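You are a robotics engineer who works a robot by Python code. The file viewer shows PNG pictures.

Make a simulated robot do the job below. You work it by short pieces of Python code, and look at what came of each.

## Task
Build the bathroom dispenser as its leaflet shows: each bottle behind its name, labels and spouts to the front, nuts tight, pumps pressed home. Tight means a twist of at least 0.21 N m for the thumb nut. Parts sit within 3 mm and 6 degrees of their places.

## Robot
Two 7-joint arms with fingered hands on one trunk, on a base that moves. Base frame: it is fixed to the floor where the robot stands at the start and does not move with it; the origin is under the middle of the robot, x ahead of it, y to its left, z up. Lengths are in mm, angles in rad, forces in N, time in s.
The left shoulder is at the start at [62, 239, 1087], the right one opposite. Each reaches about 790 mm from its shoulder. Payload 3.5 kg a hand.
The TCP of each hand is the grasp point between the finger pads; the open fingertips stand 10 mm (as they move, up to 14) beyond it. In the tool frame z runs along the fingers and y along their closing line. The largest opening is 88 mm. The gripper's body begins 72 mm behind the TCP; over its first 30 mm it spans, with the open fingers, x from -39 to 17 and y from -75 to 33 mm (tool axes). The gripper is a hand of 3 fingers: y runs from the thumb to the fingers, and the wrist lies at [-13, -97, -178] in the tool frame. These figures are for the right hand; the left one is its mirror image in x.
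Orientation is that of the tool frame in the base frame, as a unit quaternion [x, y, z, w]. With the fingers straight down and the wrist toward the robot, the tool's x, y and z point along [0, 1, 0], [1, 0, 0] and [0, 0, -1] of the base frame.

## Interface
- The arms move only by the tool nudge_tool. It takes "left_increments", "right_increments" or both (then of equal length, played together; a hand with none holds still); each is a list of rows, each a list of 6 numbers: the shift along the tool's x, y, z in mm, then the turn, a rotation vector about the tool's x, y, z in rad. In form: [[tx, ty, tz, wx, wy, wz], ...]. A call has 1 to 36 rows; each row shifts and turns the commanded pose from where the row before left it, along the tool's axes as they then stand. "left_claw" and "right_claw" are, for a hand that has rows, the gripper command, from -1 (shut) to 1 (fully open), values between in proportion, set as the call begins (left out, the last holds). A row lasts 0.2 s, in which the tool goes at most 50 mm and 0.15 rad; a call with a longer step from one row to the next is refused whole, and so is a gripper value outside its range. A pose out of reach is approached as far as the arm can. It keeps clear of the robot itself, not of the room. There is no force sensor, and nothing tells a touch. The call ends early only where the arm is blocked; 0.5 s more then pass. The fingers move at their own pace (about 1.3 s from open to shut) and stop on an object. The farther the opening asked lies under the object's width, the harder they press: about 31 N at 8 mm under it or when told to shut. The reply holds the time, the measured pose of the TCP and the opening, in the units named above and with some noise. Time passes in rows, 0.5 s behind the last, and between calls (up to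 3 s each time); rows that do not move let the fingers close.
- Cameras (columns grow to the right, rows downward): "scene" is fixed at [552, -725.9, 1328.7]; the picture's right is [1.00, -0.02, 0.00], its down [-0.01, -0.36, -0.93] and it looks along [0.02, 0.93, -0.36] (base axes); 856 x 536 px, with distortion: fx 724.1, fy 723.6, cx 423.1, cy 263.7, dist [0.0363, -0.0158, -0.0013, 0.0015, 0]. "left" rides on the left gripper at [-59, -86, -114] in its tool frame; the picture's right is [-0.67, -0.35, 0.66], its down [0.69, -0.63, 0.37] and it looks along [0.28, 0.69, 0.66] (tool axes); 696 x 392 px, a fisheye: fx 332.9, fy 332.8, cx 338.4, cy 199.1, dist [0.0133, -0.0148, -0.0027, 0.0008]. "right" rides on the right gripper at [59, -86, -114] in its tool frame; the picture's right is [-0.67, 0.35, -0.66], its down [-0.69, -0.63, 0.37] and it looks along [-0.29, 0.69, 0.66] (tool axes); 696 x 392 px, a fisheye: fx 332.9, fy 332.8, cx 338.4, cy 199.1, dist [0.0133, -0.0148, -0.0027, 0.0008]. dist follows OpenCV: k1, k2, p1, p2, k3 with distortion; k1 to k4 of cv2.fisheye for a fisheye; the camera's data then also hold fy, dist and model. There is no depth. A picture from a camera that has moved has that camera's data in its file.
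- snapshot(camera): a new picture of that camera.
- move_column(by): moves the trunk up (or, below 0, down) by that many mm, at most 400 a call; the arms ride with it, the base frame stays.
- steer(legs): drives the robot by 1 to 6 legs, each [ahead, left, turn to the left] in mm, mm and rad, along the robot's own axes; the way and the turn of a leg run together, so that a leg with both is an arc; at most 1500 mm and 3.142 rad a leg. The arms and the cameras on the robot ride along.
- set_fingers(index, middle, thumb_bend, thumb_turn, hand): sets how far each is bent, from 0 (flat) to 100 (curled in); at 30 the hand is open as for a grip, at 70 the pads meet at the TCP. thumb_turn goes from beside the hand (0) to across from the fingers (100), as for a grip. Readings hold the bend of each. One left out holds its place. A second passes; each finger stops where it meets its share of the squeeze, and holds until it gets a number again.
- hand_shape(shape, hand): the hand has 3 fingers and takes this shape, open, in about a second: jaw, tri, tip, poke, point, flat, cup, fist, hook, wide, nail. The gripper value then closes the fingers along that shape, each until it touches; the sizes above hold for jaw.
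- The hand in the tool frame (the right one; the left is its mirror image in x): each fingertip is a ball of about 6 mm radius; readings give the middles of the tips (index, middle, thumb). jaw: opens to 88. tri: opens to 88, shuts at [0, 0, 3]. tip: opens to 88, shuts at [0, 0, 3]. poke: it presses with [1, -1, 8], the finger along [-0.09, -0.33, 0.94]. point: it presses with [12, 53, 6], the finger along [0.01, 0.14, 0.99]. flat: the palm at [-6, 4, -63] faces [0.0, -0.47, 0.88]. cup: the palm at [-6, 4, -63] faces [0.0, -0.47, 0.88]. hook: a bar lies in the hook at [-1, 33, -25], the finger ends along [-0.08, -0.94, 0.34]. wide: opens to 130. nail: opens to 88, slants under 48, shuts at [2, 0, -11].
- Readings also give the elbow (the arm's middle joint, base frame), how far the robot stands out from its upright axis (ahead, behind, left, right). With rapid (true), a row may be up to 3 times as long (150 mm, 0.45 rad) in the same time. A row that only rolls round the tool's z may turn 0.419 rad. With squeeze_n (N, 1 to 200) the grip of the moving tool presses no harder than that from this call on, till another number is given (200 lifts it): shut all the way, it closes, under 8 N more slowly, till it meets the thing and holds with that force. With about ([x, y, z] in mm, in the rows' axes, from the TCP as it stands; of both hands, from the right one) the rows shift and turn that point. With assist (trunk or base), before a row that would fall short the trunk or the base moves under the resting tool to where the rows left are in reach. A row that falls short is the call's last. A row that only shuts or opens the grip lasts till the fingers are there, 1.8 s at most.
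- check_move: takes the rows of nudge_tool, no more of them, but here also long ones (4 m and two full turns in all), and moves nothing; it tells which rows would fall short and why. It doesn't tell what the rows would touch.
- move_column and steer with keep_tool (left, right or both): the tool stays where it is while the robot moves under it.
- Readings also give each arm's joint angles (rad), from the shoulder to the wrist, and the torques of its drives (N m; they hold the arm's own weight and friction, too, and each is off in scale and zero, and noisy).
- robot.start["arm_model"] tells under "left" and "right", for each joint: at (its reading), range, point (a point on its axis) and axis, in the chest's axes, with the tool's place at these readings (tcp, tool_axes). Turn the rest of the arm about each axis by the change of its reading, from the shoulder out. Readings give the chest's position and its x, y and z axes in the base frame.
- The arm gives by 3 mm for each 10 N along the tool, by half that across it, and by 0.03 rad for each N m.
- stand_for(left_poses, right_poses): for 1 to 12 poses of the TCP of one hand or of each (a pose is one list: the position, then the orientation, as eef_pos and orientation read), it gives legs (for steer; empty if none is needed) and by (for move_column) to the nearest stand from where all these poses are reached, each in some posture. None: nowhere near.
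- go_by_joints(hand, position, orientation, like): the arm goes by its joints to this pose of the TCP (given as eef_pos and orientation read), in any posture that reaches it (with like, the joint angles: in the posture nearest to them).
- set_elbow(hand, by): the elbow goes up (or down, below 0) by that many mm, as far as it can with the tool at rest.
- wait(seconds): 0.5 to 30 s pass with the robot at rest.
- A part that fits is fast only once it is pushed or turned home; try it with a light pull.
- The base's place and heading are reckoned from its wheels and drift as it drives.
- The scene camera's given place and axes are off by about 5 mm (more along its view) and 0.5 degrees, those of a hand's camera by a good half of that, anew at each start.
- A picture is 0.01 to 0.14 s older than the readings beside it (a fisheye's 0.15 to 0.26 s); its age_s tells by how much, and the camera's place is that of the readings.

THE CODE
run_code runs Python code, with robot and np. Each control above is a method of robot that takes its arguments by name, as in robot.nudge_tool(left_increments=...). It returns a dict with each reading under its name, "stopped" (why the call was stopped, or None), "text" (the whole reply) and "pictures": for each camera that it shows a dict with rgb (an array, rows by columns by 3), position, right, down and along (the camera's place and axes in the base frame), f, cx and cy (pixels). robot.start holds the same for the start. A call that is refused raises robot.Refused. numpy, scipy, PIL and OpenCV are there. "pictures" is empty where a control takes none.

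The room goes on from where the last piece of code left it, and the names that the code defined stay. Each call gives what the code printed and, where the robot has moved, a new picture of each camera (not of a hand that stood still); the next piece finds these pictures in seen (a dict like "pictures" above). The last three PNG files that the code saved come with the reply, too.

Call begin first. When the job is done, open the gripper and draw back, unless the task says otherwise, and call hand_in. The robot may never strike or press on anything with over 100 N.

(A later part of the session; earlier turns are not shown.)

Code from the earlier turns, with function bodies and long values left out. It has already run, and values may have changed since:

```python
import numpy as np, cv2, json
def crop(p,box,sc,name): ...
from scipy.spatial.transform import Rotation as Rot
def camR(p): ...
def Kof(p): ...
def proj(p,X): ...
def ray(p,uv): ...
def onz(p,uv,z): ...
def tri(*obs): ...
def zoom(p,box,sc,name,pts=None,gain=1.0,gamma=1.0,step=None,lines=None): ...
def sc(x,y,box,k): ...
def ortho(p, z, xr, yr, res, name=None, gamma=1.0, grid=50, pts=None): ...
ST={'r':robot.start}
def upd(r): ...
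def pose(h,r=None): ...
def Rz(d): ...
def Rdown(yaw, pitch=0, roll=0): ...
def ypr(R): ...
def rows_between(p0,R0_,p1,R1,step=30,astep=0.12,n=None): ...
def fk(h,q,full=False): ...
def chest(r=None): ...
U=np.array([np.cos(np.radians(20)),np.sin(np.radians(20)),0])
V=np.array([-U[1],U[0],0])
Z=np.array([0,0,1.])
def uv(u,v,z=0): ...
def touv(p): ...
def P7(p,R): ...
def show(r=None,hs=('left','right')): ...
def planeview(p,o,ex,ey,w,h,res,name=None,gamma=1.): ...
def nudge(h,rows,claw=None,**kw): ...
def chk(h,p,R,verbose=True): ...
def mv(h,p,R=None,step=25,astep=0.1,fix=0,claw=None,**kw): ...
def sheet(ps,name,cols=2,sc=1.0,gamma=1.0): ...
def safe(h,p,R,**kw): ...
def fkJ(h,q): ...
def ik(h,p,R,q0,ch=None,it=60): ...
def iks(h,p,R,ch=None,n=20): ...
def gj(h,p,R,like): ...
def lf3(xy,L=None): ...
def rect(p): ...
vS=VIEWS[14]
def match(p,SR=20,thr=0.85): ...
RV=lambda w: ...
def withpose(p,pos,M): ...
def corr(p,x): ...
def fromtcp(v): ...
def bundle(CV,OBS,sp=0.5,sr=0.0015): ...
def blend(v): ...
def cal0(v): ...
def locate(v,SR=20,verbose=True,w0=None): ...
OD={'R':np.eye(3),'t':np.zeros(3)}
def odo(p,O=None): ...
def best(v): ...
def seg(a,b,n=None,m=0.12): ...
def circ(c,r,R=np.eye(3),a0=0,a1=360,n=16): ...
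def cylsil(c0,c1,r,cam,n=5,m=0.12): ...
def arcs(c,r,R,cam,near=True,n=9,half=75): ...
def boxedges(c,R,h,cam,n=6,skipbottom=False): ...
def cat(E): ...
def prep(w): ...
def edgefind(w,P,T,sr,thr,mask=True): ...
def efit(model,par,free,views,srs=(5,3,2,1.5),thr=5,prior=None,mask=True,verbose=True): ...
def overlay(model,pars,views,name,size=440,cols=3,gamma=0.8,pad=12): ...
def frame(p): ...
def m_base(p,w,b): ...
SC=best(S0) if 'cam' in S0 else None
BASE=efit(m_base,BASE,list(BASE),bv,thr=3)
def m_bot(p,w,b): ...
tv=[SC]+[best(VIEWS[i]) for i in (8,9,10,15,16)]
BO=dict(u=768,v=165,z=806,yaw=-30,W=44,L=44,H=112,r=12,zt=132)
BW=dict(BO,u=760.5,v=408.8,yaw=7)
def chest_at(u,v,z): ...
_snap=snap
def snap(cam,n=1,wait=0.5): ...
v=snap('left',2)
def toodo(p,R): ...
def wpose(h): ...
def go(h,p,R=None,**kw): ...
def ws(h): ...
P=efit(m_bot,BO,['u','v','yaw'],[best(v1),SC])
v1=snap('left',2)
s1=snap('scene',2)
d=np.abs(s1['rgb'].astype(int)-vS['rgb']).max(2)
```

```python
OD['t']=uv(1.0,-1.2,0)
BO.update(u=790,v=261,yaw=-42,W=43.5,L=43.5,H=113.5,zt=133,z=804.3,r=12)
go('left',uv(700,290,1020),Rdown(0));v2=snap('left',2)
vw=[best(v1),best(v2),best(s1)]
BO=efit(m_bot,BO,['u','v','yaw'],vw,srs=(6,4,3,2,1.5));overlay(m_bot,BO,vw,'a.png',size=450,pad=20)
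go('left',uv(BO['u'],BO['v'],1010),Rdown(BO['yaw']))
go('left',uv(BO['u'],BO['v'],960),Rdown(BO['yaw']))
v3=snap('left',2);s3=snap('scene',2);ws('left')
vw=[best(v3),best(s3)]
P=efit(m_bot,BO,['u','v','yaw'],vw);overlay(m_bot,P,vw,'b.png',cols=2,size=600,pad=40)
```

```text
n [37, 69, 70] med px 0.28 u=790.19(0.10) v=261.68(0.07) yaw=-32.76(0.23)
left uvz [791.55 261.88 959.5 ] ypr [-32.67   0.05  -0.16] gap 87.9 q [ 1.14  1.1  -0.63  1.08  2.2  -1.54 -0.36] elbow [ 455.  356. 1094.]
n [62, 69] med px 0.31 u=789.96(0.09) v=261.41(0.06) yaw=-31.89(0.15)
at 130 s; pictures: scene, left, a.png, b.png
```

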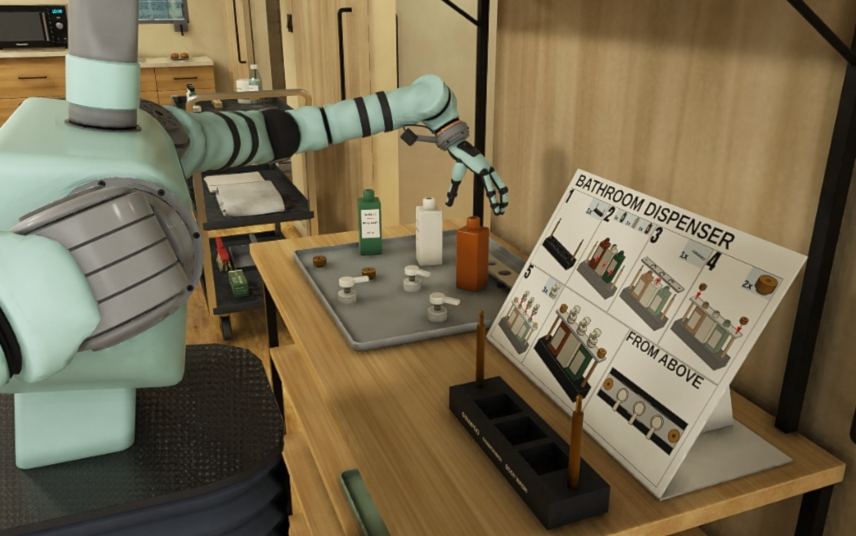

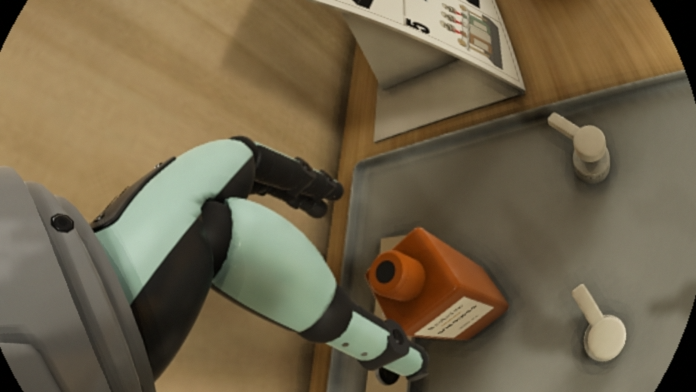

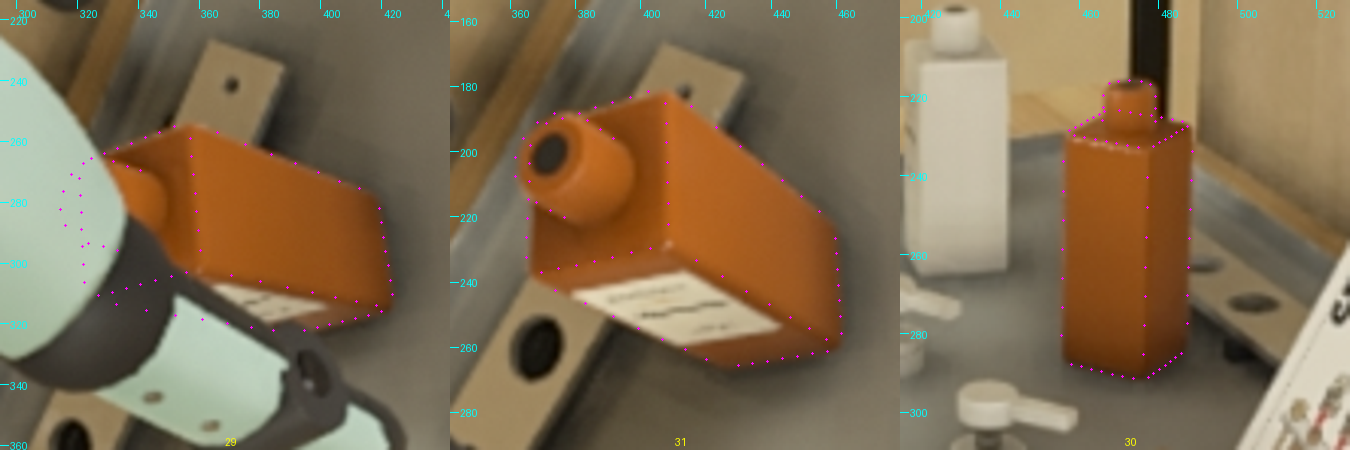

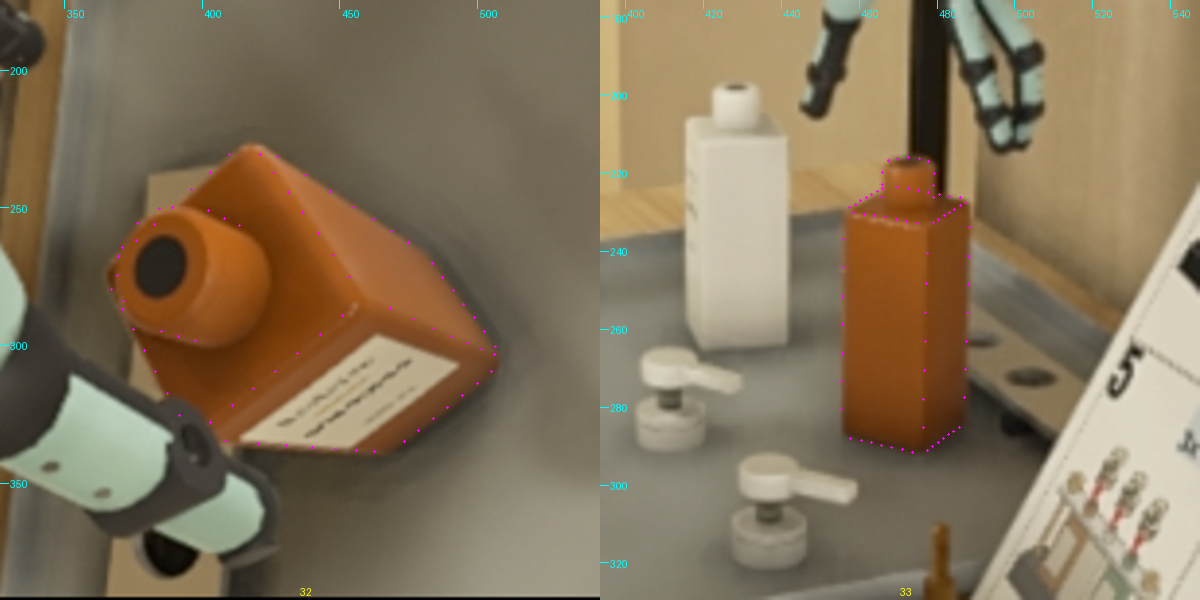

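```python
BO.update(P)
def grip(h,claw,sq=None,n=1):
    kw={} if sq is None else {'squeeze_n':sq}
    r=nudge(h,[[0]*6]*n,claw,**kw);print('gap',r[h+'_finger_gap'],'bend',r[h+'_bend'],'tips',r[h+'_fingertips']);return r
go('left',uv(BO['u'],BO['v'],903),Rdown(BO['yaw']),step=12,fix=1);ws('left')
v4=snap('left',1)
grip('left',-1,20);v5=snap('left',2);s5=snap('scene',2);ws('left');print(ST['r']['left_finger_gap'],ST['r']['left_fingertips'])
sheet([v4,v5,zoom(s5,(400,150,560,310),4,None)],'a.png')
```

```text
left uvz [791.46 261.91 904.3 ] ypr [-31.69   0.36  -0.07] gap 87.9 q [ 1.05  1.05 -0.62  1.07  2.12 -1.43 -0.44] elbow [ 451.  354. 1067.]
gap 42.9 bend [52.0, 51.0, 49.0, 100.0] tips [[-4.7, 24.8, 3.5], [8.7, 27.1, 3.8], [-0.1, -31.0, 3.4]]
left uvz [791.43 261.82 904.2 ] ypr [-31.69   0.36  -0.07] gap 36.9 q [ 1.05  1.05 -0.62  1.07  2.12 -1.43 -0.44] elbow [ 451.  354. 1067.]
36.9 [[-4.7, 23.9, 3.1], [9.1, 24.8, 2.2], [0.0, -28.0, 3.0]]
at 138 s; pictures: scene, left, a.png
```

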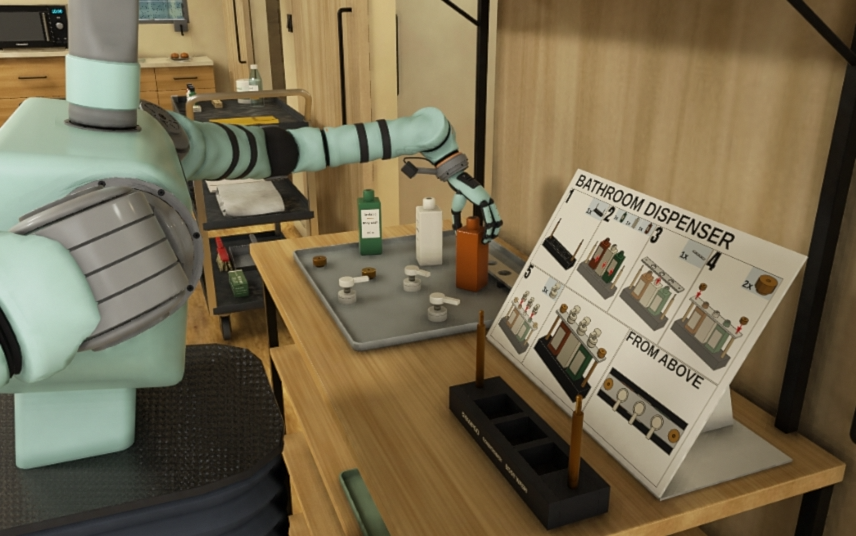

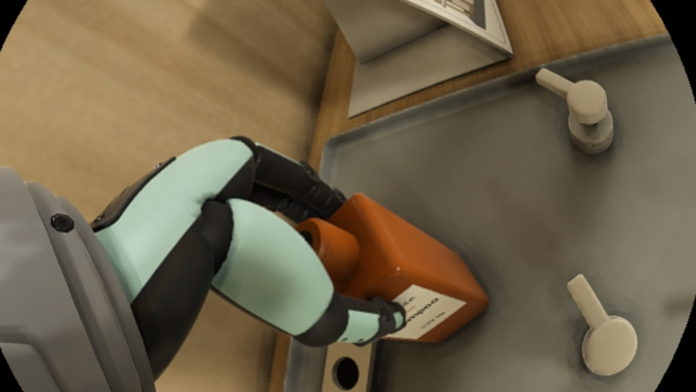

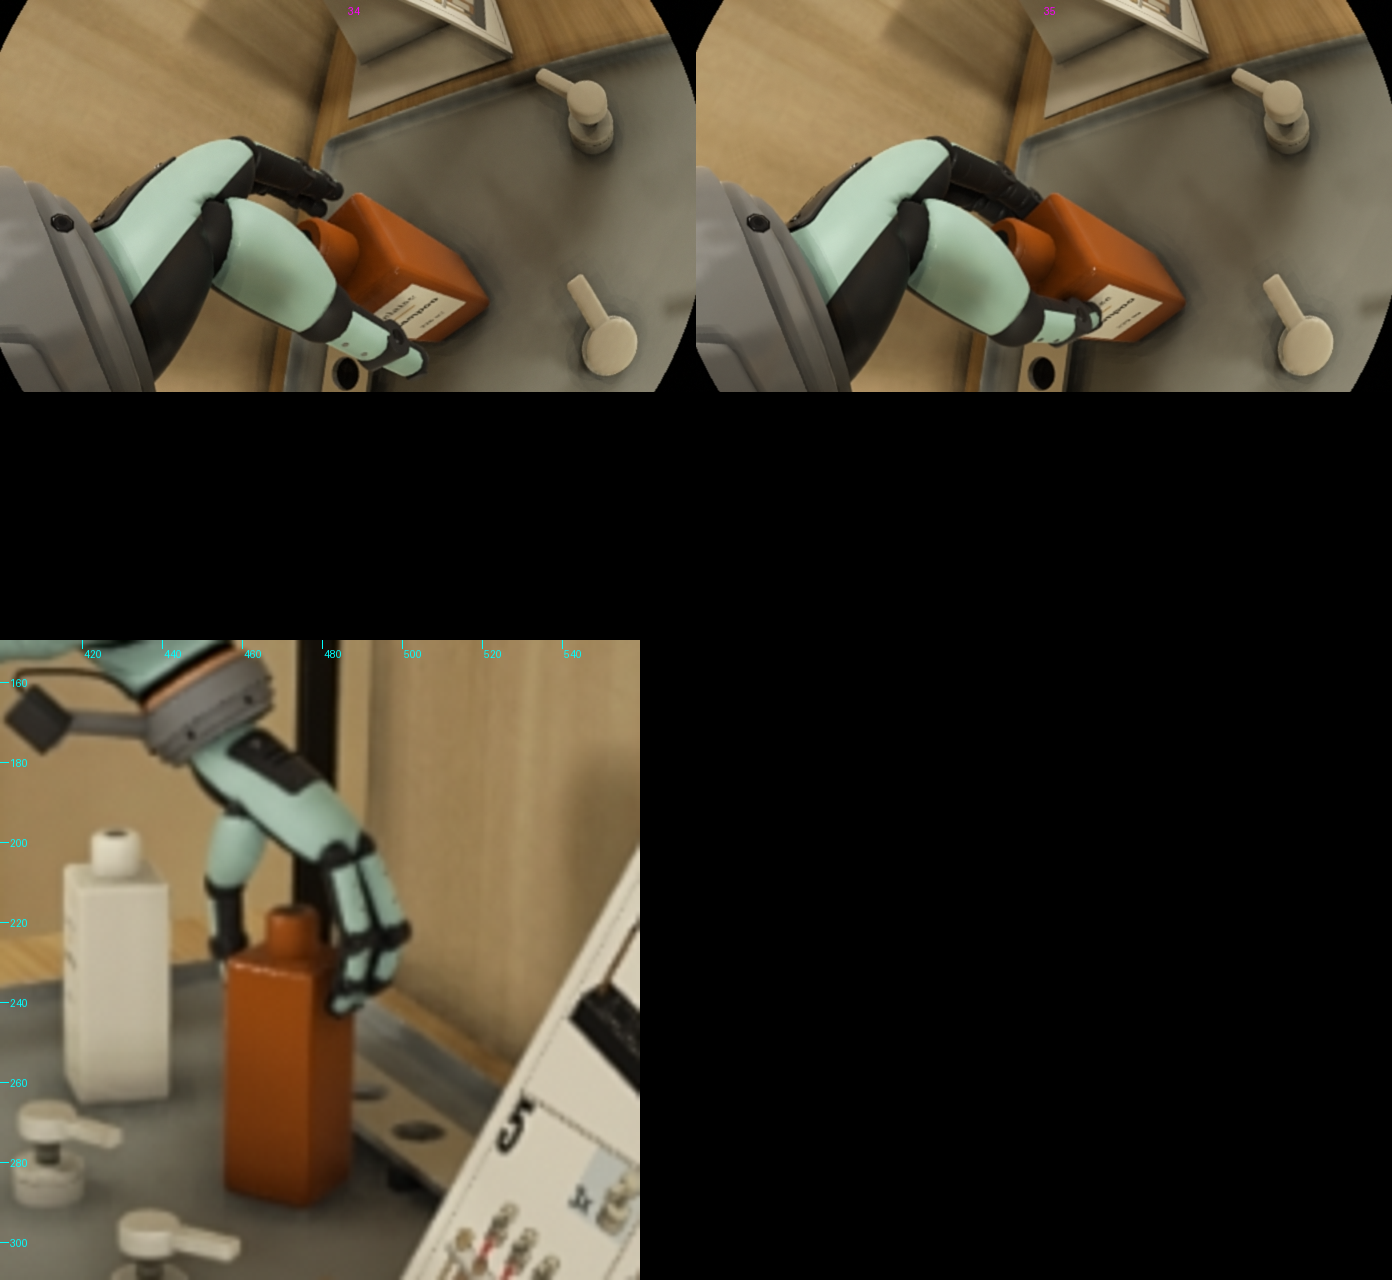

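```python
p,R=wpose('left');go('left',p+[0,0,30],R,step=8);print(ST['r']['left_finger_gap'])
go('left',p+[0,0,165],R,step=20)
go('left',uv(640,30,1070),Rdown(21.4),step=20,astep=0.08);ws('left')
v6=snap('left',2);s6=snap('scene',2);w=locate(v6)
```

```text
36.9
left uvz [ 641.03   29.87 1069.7 ] ypr [21.35  0.19  0.13] gap 36.6 q [ 1.74  1.14 -1.13  2.19  1.86 -1.9   2.07] elbow [ 478.  322. 1221.]
locate 37 n 134 res 0.039 tcp true-read (uvz) [ 0.79 -1.55  0.14] rot mrad [-1.1  1.8  1.8]
at 146 s; pictures: scene, left
```

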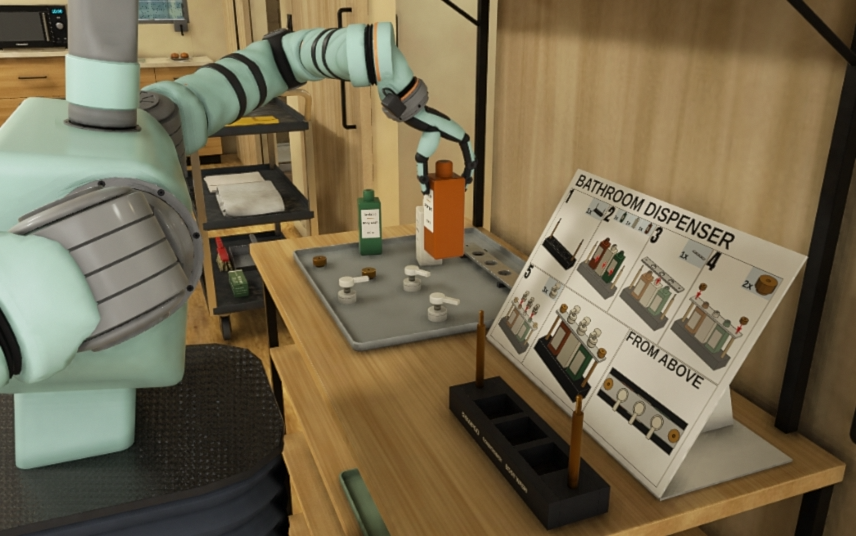

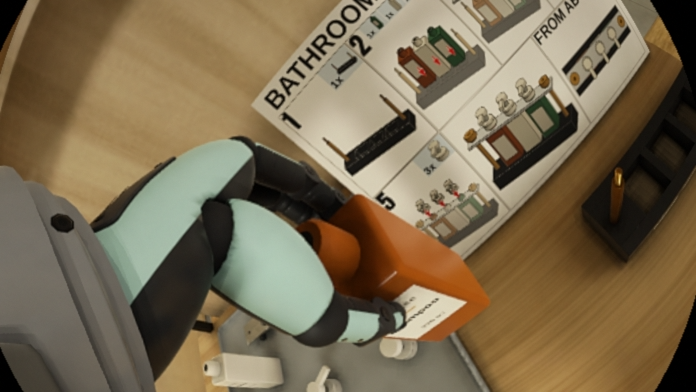

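```python
def rbox(c,R,h,r,cam,camb,n=7):
    # silhouette edges of a rounded box; camb: camera in the box frame at the start of a fit
    out=[];h=np.array(h)
    for ax in range(3):
        i,j=[k for k in range(3) if k!=ax]
        for si in(-1,1):
            for sj in(-1,1):
                if (si*camb[i]>h[i])!=(sj*camb[j]>h[j]):
                    a=np.zeros(3);a[i]=si*(h[i]-r);a[j]=sj*(h[j]-r);b=a.copy();a[ax]=-h[ax];b[ax]=h[ax]
                    two=cylsil(c+R@a,c+R@b,r,cam,n);o=R[:,i]*si+R[:,j]*sj
                    out.append(max(two,key=lambda e:np.dot(e[0][0]-c,o)))
    return out
def m_bot(p,w,b):
    c,R=frame(p);cam=w['position'];z=R[:,2];cb,Rb=frame(b);camb=Rb.T@(cam-cb-Rb[:,2]*b['H']/2)
    E=rbox(c+z*p['H']/2,R,[p['W']/2,p['W']/2,p['H']/2],p['rr'],cam,camb,n=9)
    E+=cylsil(c+z*(p['H']+2),c+z*(p['zt']-3),p['r'],cam,4)+[circ(c+z*p['zt'],p['rh'],R,n=10)]
    if camb[0]<-30 and not p.get('nolabel'):
        C=[c+R@[-p['W']/2,y,zz] for y,zz in[(p['lw'],p['l0']),(-p['lw'],p['l0']),(-p['lw'],p['l1']),(p['lw'],p['l1'])]]
        E+=[seg(C[i],C[(i+1)%4],7) for i in range(4)]
    return E
BO.update(W=45,rr=2.5,rh=7.5,lw=18,l0=38,l1=96,H=114)
vw=[best(v) for v in(v1,v2,v3,v4)]+[best(s1)]
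P=efit(m_bot,BO,['u','v','z','yaw','W','rr','H','zt','r','rh','lw','l0','l1'],vw,srs=(5,4,3,2,1.5,1.5))
overlay(m_bot,P,vw,'a.png',size=500,pad=10)
Q=dict(P,u=769,v=166.7,yaw=-29);Q=efit(m_bot,Q,['u','v','z','yaw','W','rr','H','zt','r','rh','lw','l0','l1'],tv,srs=(4,3,2,1.5,1.5))
```

```text
n [36, 97, 90, 52, 66] med px 0.25 u=791.11(0.10) v=261.94(0.04) z=801.77(0.23) yaw=-33.77(0.18) W=46.58(0.18) rr=5.99(0.41) H=116.52(0.37) zt=136.11(0.25) r=12.12(0.05) rh=5.78(0.06) lw=18.49(0.12) l0=38.57(0.60) l1=100.76(0.37)
n [69, 63, 98, 87, 92, 94] med px 0.20 u=769.33(0.08) v=166.84(0.05) z=802.82(0.22) yaw=-28.08(0.21) W=46.75(0.26) rr=6.52(0.50) H=115.54(0.37) zt=135.79(0.25) r=12.09(0.09) rh=5.38(0.10) lw=18.37(0.09) l0=39.48(0.39) l1=101.10(0.38)
at 146 s; pictures: a.png
```

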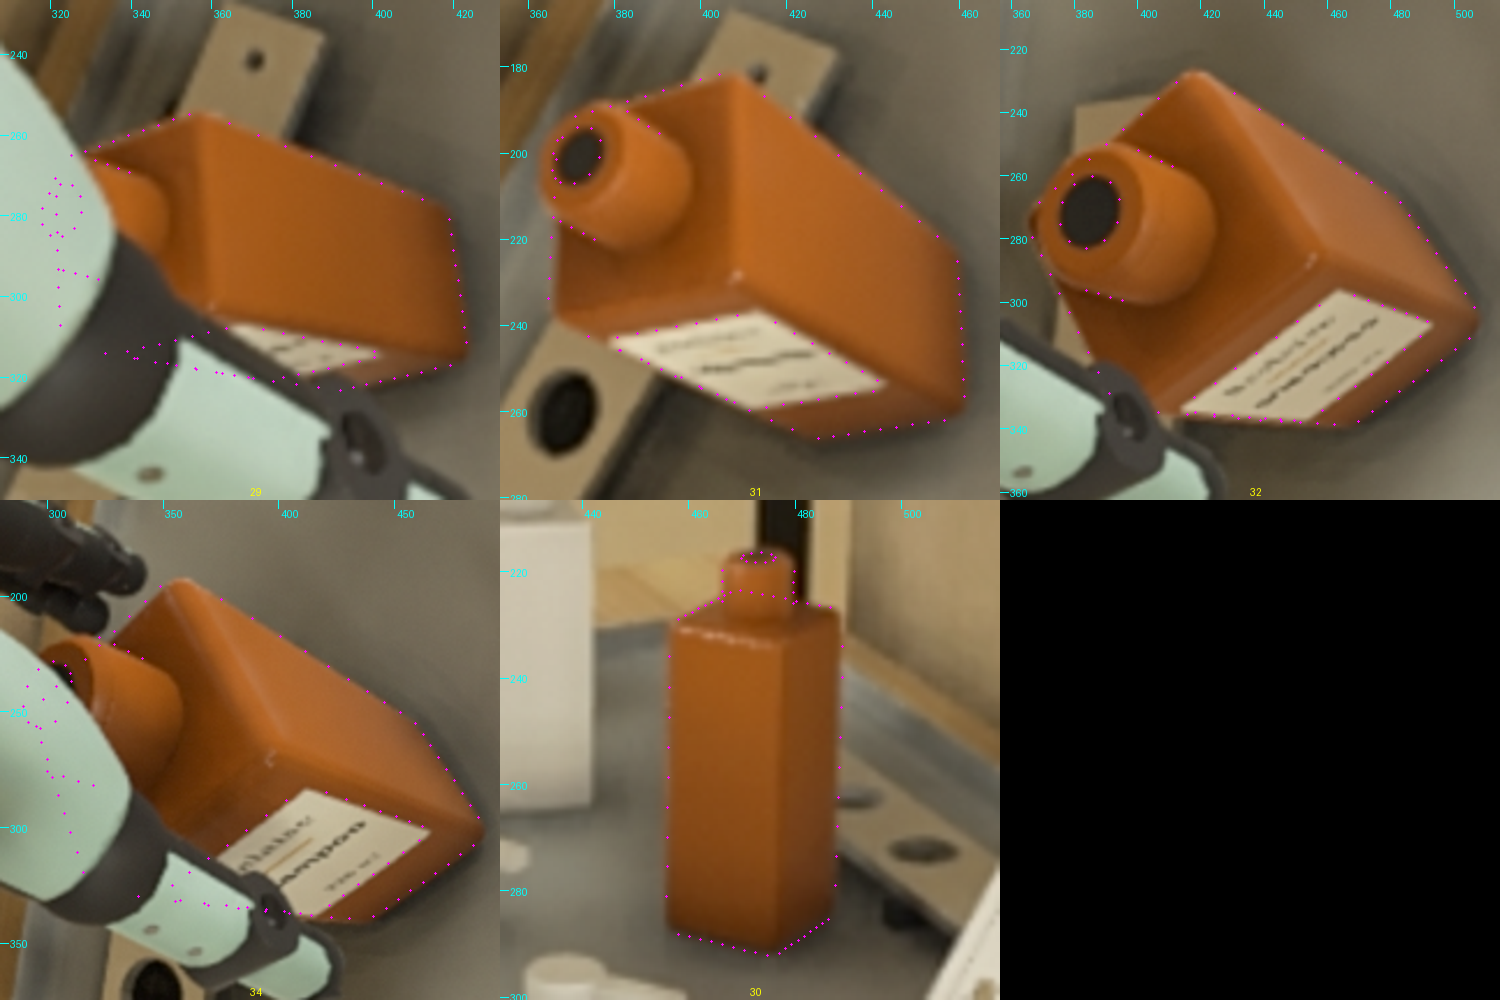

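```python
P.update(W=45,rr=3.2)
P=efit(m_bot,P,['u','v','z','yaw','H','zt','lw','l0','l1'],vw,srs=(3,2,1.5,1.5))
BDIM={k:P[k] for k in['W','rr','H','zt','r','rh','lw','l0','l1']};BO.update(P)
def topar(c,R,par):
    z=R[:,2];p=dict(par);t=touv(c);ax=np.cross(Z,z);n=np.linalg.norm(ax);rv=ax/max(n,1e-12)*np.arcsin(min(n,1))
    Ry=Rot.from_rotvec(-rv).as_matrix()@R
    p.update(u=t[0],v=t[1],z=t[2],tu=np.degrees(rv@V),tv=-np.degrees(rv@U),yaw=np.degrees(np.arctan2(Ry[1,0],Ry[0,0])));return p
def inhand(par,w):
    c,R=frame(par);return w['tR'].T@(c-w['tcp']),w['tR'].T@R
def held(G,w,par): return topar(w['tcp']+w['tR']@G[0],w['tR']@G[1],par)
def basept(a,b,z=0,B_=None):
    c,R=frame(B_ or BASE);return c+R@[a,b,z]
def toolfor(G,c,R):
    Rt=R@G[1].T;return c-Rt@G[0],Rt
MG=np.zeros((392,696),np.uint8);cv2.fillPoly(MG,[np.array([(0,160),(40,180),(95,215),(170,150),(240,130),(352,190),(335,212),(300,222),(337,290),(412,298),(410,332),(375,345),(300,352),(215,295),(160,392),(0,392)])],255)
G=inhand(BO,best(v5));print(G)
go('left',uv(631,-173,1070),Rdown(21.4),step=20)
go('left',uv(631,-173,960),Rdown(21.4),step=15);ws('left')
def meas(model,G,par,free=('u','v','z','yaw','tu','tv'),name='a.png',mask=None,n=2,others=(),srs=(5,3,2,1.5,1.5),prior=None,h='left',scene=True,**kw):
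    v=snap(h,n);w=best(v);w['mask']=MG if mask is None else mask;vw=[w]+([best(snap('scene',n))] if scene else [])+[best(snap(o,n)) for o in others]
    print('loc n',[x.get('n') for x in vw],'true-read',touv(w['tcp']-odo(cal0(v))['tcp']).round(2))
    P0=held(G,w,par);P=efit(model,P0,list(free),vw,srs=srs,prior=prior or dict(u=3,v=3,z=2,yaw=2,tu=2,tv=2),**kw)
    print('pred',{k:round(P0[k],2) for k in free})
    if name: overlay(model,P,vw,name,cols=len(vw),size=1400//len(vw),pad=20)
    return P,inhand(P,w),vw
P,G,vw=meas(m_bot,G,BO);print(G);print('target',touv(basept(0,58)))
```

```text
n [37, 97, 84, 50, 67] med px 0.22 u=790.63(0.07) v=261.94(0.04) z=802.46(0.20) yaw=-33.38(0.17) H=115.17(0.24) zt=136.00(0.21) lw=17.46(0.15) l0=36.13(0.45) l1=98.67(0.25)
(array([ -0.405,  -1.176, 101.732]), array([[-0.029,  1.   , -0.001],
       [ 1.   ,  0.029,  0.006],
       [ 0.006, -0.001, -1.   ]]))
left uvz [ 629.21 -172.17  960.6 ] ypr [21.35  0.19 -0.28] gap 36.3 q [ 1.86  0.44 -1.42  1.83  1.66 -1.89  2.44] elbow [ 555.  124. 1183.]
loc n [85, 0] true-read [ 0.48 -0.08  0.91]
n [56, 91] med px 0.25 u=627.12(0.10) v=-175.01(0.08) z=859.86(0.18) yaw=19.91(0.13) tu=0.23(0.10) tv=1.40(0.08)
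pred {'u': np.float64(628.58), 'v': np.float64(-173.16), 'z': np.float64(859.78), 'yaw': np.float64(19.64), 'tu': np.float64(0.32), 'tv': np.float64(0.18)}
(array([ -2.224,  -2.683, 101.666]), array([[-0.025,  0.999,  0.02 ],
       [ 1.   ,  0.025,  0.005],
       [ 0.005,  0.02 , -1.   ]]))
target [ 629.645 -173.271  802.081]
at 153 s; pictures: scene, left, a.png
```

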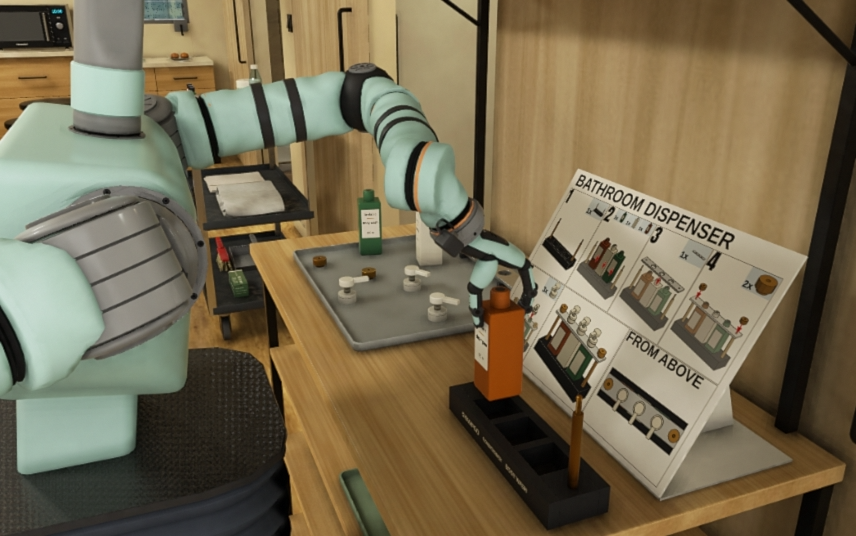

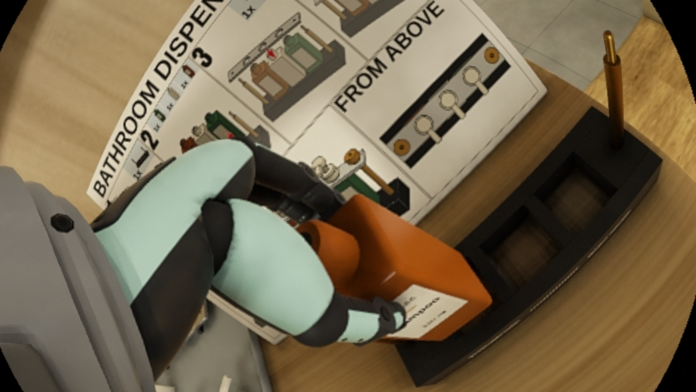

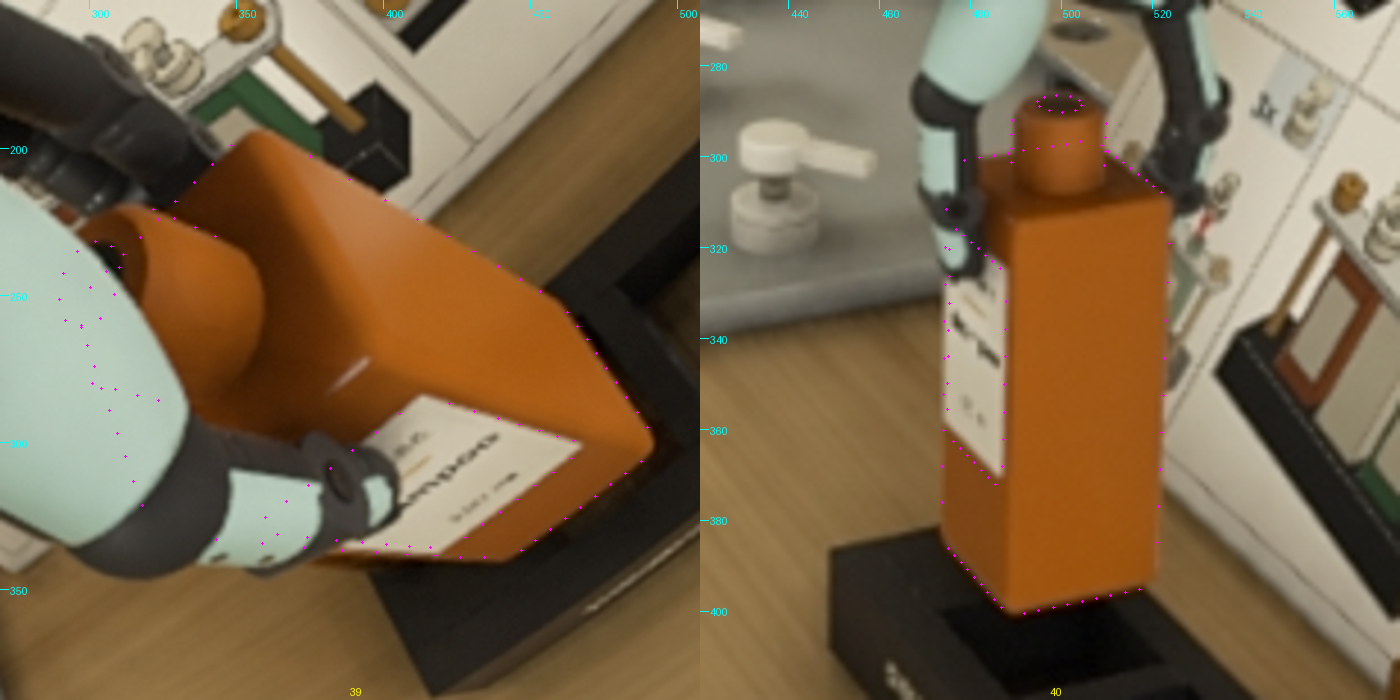

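```python
def shift(h,par,c1,R1,step=8,astep=0.05,**kw):
    # move the held part from its measured pose par to (c1,R1) by a relative move
    c0,R0_=frame(par);p,R=wpose(h);D=R1@R0_.T
    p1=c1+D@(p-c0);r=nudge(h,rows_between(p,R,p1,D@R,step,astep),**kw)
    print('asked',touv(p1-p).round(2),'got',touv(wpose(h)[0]-p).round(2));return r
RB=Rz(BASE['yaw'])
shift('left',P,basept(0.1,58,38.5),RB)
P,G,vw=meas(m_bot,G,BO);print('target',touv(basept(0.1,58,38.5)));ws('left')
```

```text
asked [  2.21  -0.68 -19.23] got [  4.04  -1.47 -19.6 ]
loc n [84, 0] true-read [-0.79  0.32  0.57]
n [53, 85] med px 0.20 u=629.61(0.09) v=-173.51(0.08) z=841.85(0.15) yaw=21.15(0.13) tu=0.01(0.12) tv=0.20(0.09)
pred {'u': np.float64(630.31), 'v': np.float64(-173.32), 'z': np.float64(840.12), 'yaw': np.float64(21.13), 'tu': np.float64(-0.09), 'tv': np.float64(-0.24)}
target [ 629.745 -173.269  840.581]
left uvz [ 633.09 -173.8   941.3 ] ypr [22.58  0.44  1.4 ] gap 36.3 q [ 1.85  0.4  -1.46  1.8   1.64 -1.9   2.47] elbow [ 552.  117. 1176.]
at 156 s; pictures: scene, left, a.png
```

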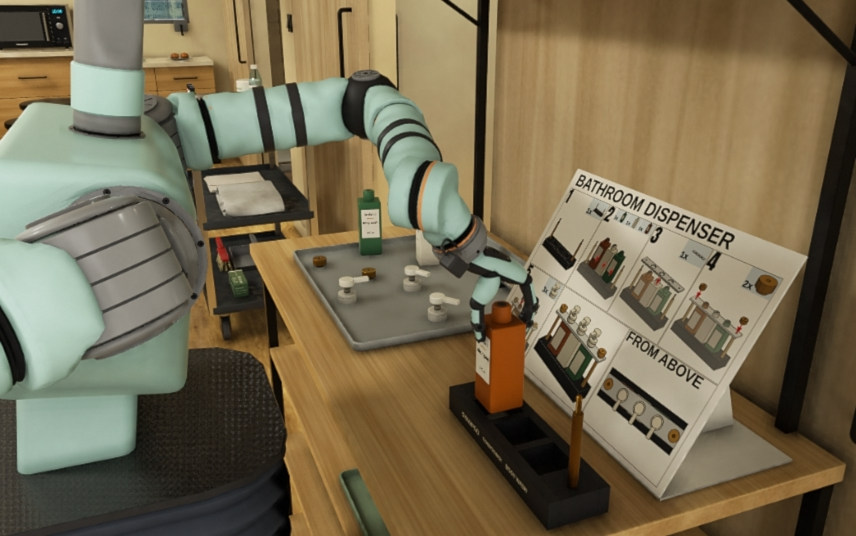

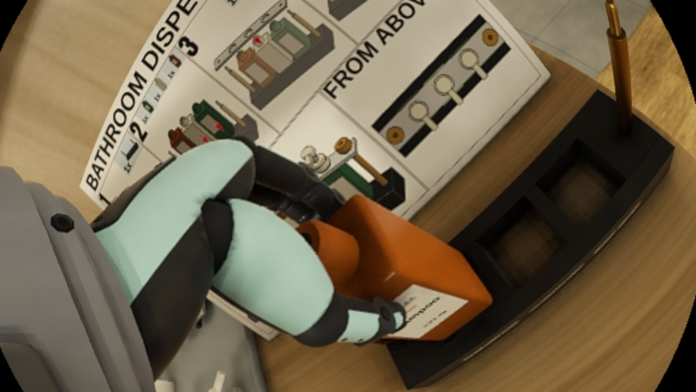

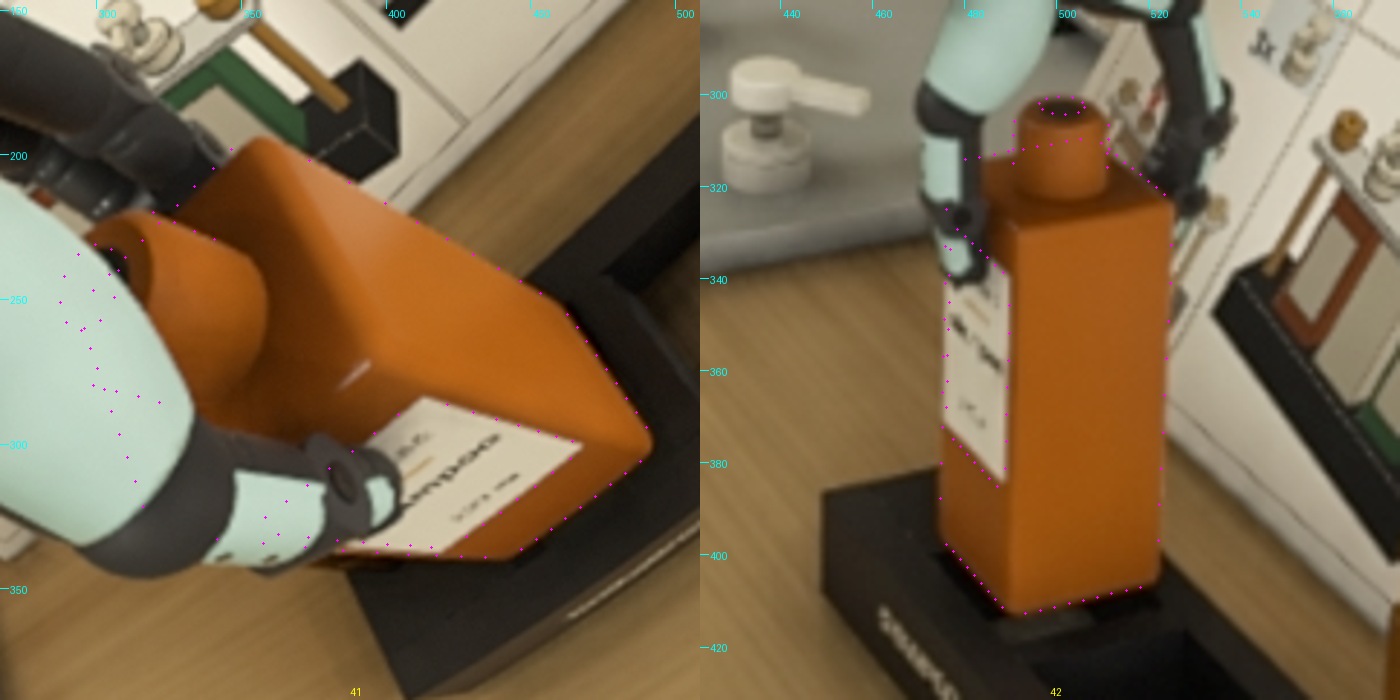

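```python
def rel(h,d,step=4,claw=None,**kw):
    p,R=wpose(h);return nudge(h,rows_between(p,R,p+np.array(d,float),R,step),claw,**kw)
def tq(h,n=3):
    A=[]
    for i in range(n): A.append(upd(robot.wait(seconds=0.5))[h+'_joint torques'])
    return np.mean(A,0)
def force(h,t1,t0):
    _,_,J,_=fkJ(h,ST['r'][h+'_joint angles']);J=J[:3]/1000;W=1/np.array([.15,.15,.15,.12,.05,.05,.05])
    F=np.linalg.lstsq(J.T*W[:,None],(np.array(t0)-t1)*W,rcond=None)[0];return touv(chest()[1]@F)   # force on the hand
t0=tq('left')
for d in(10,10):
    rel('left',[0,0,-d],step=2.5);t1=tq('left');print('F',force('left',t1,t0).round(1),'z',wpose('left')[0][2])
    P,G,vw=meas(m_bot,G,BO)
```

```text
F [ 0.2 -0.2 -0.2] z 931.0
loc n [85, 0] true-read [-0.52 -0.49  0.61]
n [49, 85] med px 0.21 u=628.38(0.09) v=-173.88(0.08) z=833.63(0.16) yaw=21.74(0.12) tu=0.69(0.12) tv=0.34(0.09)
pred {'u': np.float64(629.81), 'v': np.float64(-173.85), 'z': np.float64(831.63), 'yaw': np.float64(21.13), 'tu': np.float64(-0.01), 'tv': np.float64(0.25)}
F [ 0.9 -0.  -0.2] z 921.7
loc n [87, 0] true-read [-0.78  0.37  0.24]
n [48, 72] med px 0.31 u=630.11(0.21) v=-172.84(0.09) z=823.96(0.32) yaw=21.18(0.14) tu=-0.96(0.12) tv=-0.64(0.07)
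pred {'u': np.float64(627.41), 'v': np.float64(-173.84), 'z': np.float64(823.95), 'yaw': np.float64(21.76), 'tu': np.float64(0.61), 'tv': np.float64(0.32)}
at 167 s; pictures: scene, left, a.png
```

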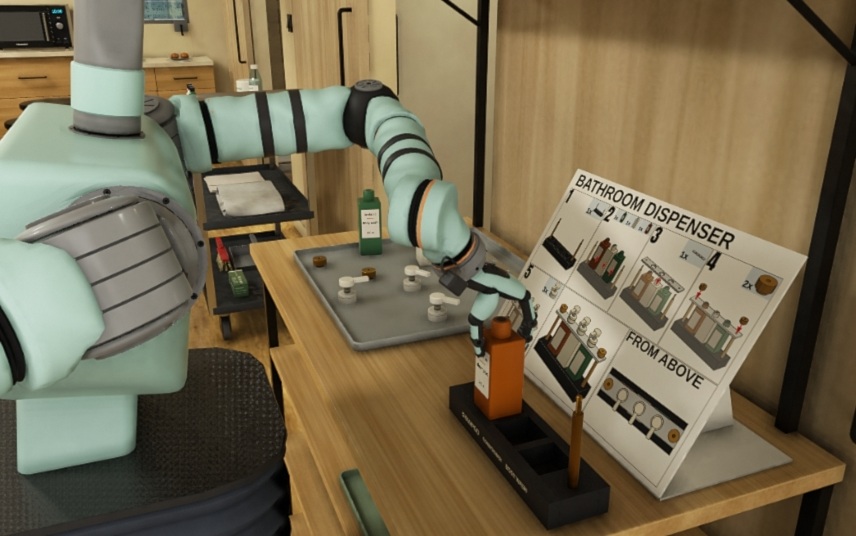

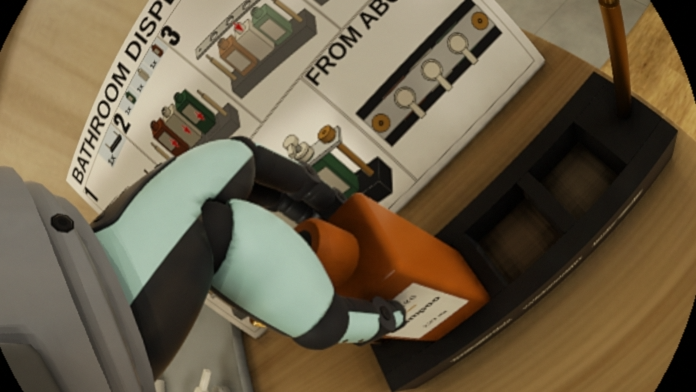

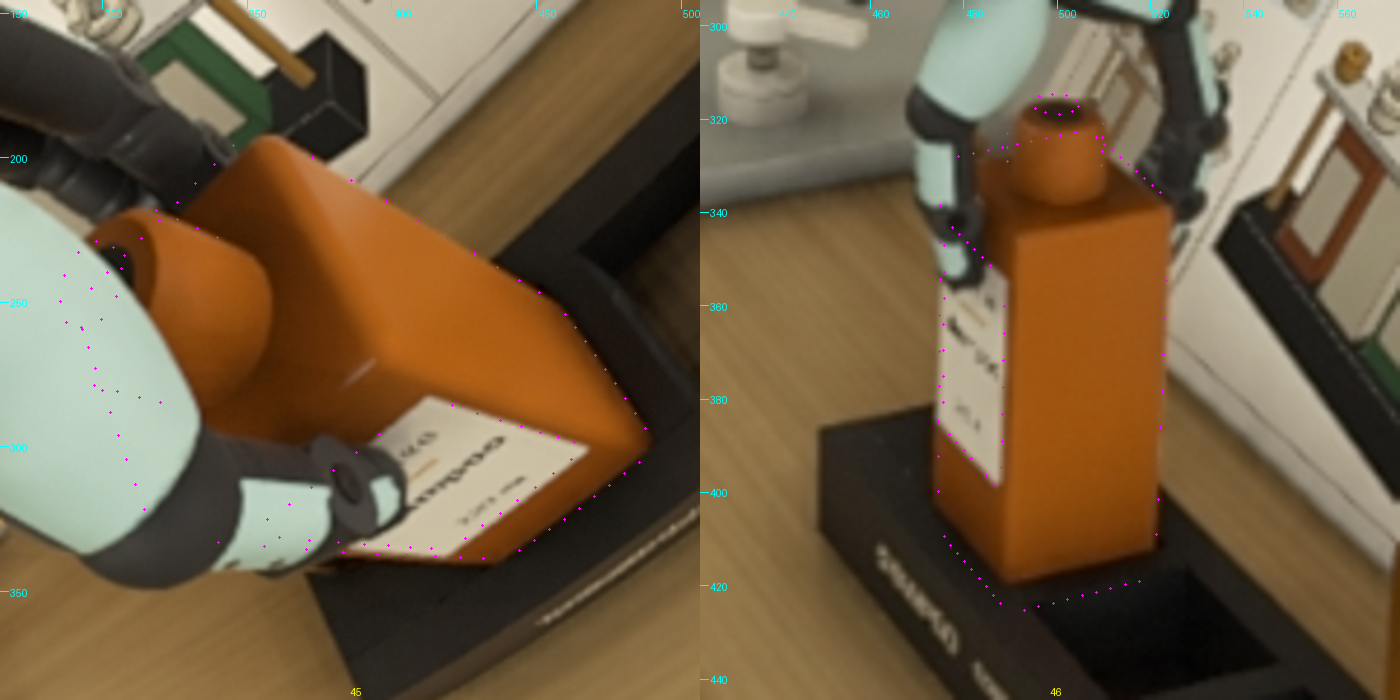

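```python
def descend(h,maxd,stepd=2.5,lim=4,t0=None,n=2,verbose=True):
    if t0 is None: t0=tq(h)
    d=0
    while d<maxd-1e-6:
        st=min(stepd,maxd-d);r=rel(h,[0,0,-st],step=1.5);d+=st;F=force(h,tq(h,n),t0)
        if verbose: print('cmd',round(d,1),'uvz',touv(wpose(h)[0]).round(1),'F',F.round(1),'gap',ST['r'][h+'_finger_gap'])
        if F[2]>lim or r.get('stopped'): break
    return F
descend('left',22,t0=t0)
v=snap('left',1);s_=snap('scene',2);zoom(s_,(430,280,630,480),5,'a.png',gamma=.7)
```

```text
cmd 2.5 uvz [ 632.3 -172.1  919.5] F [ 0.4  0.1 -0.2] gap 35.3
cmd 5.0 uvz [ 633.  -173.4  916.7] F [ 0.3 -0.1 -0.2] gap 35.3
cmd 7.5 uvz [ 633.1 -173.3  914.8] F [ 0.5 -0.1 -0.3] gap 35.3
cmd 10.0 uvz [ 633.  -174.2  911.5] F [ 0.5 -0.1 -0.4] gap 35.3
cmd 12.5 uvz [ 632.6 -173.8  909.2] F [0.5 0.2 0.8] gap 35.3
cmd 15.0 uvz [ 633.3 -174.3  909.3] F [-0.4  0.2  5.9] gap 35.7
at 179 s; pictures: scene, left, a.png
```

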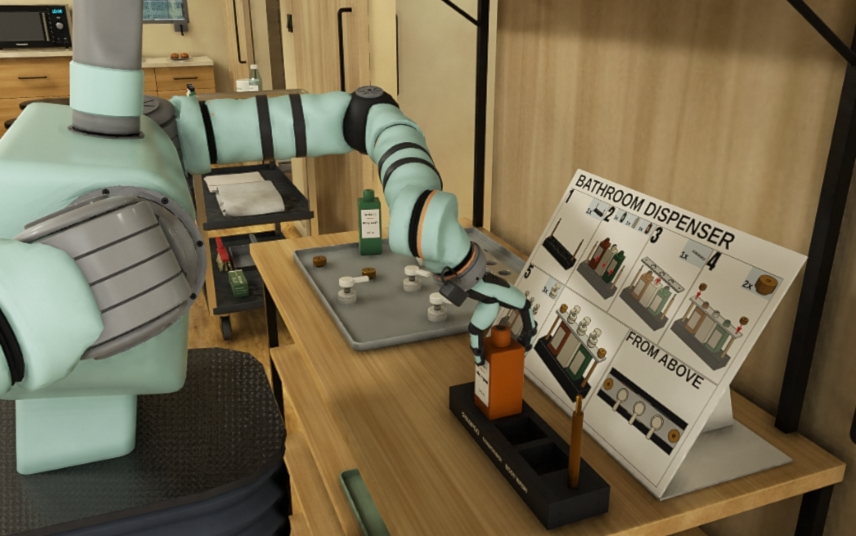

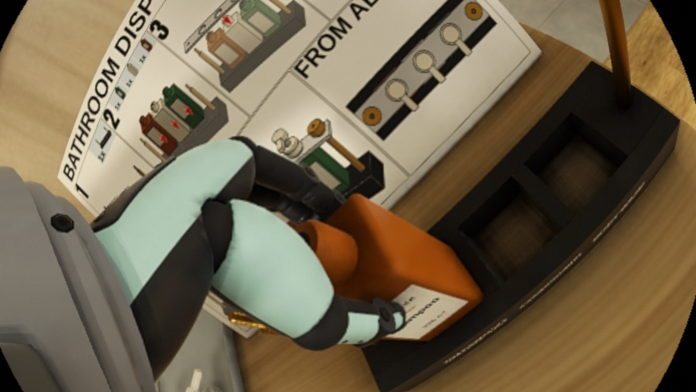

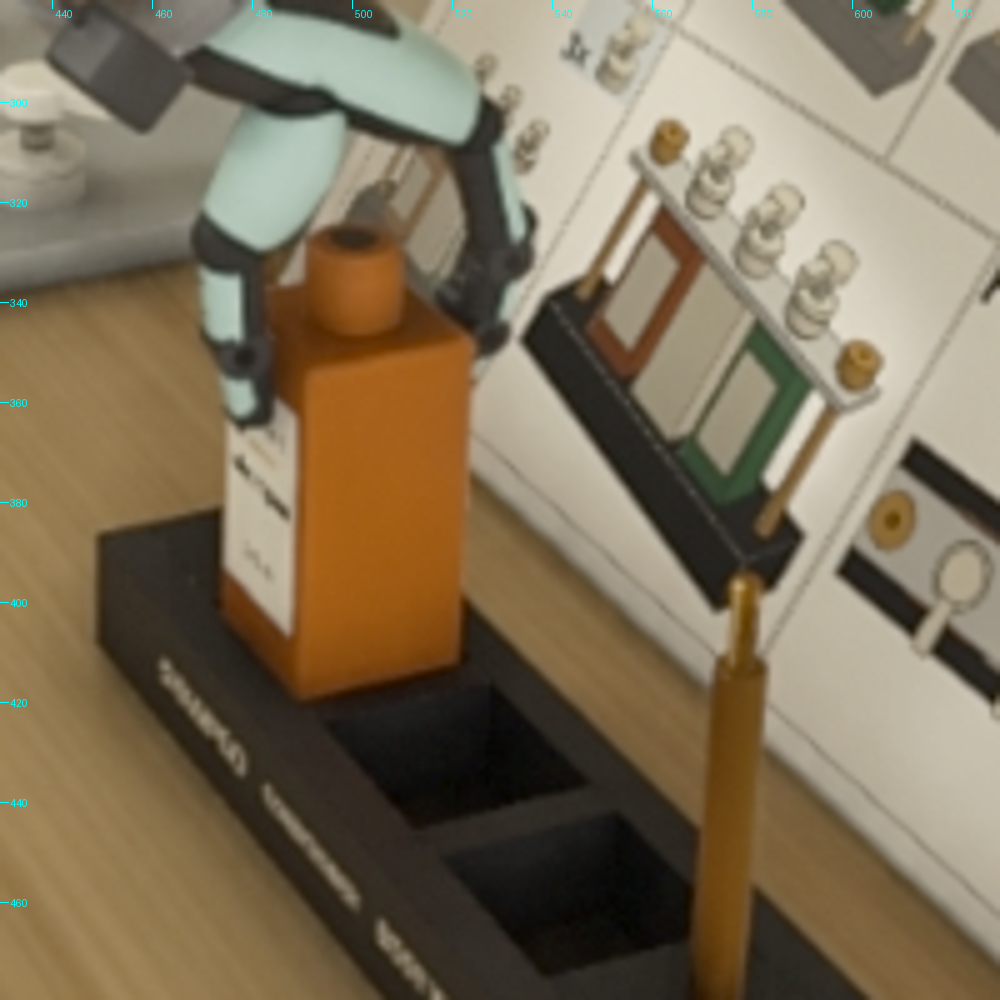

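```python
rel('left',[0,0,1.5]);grip('left',0.6,n=3);rel('left',[0,0,70],step=12);grip('left',1)
va=snap('left',2);sa=snap('scene',2)
rel('left',[0,0,50],step=20)
go('left',uv(660,100,1030),Rdown(15),step=30)
BW.update(BDIM,z=802.6)
go('left',uv(700,420,1020),Rdown(10),step=30);v1=snap('left',2)
go('left',uv(BW['u'],BW['v'],965),Rdown(BW['yaw']),step=20);v2=snap('left',2);s1=snap('scene',2);ws('left')
vw=[best(v1),best(v2),best(s1)]
BW=efit(m_bot,BW,['u','v','yaw','z'],vw,prior={'z':0.5});overlay(m_bot,BW,vw,'a.png',size=450,pad=20)
```

```text
gap 69.6 bend [38.0, 38.0, 39.0, 98.0] tips [[-4.9, 41.2, 3.0], [9.5, 41.9, 2.6], [-0.2, -42.9, 2.1]]
gap 87.2 bend [30.0, 30.0, 30.0, 97.0] tips [[-5.1, 48.9, 1.7], [9.8, 50.3, 2.9], [0.2, -49.9, 1.1]]
left uvz [762.58 412.37 964.8 ] ypr [ 8.76 -0.32  0.02] gap 87.2 q [ 1.18  1.48 -1.08  1.19  2.12 -1.01 -0.01] elbow [ 383.  409. 1164.]
n [76, 70, 88] med px 0.44 u=761.61(0.12) v=410.84(0.07) yaw=11.30(0.24) z=802.74(0.19)
at 198 s; pictures: scene, left, a.png
```

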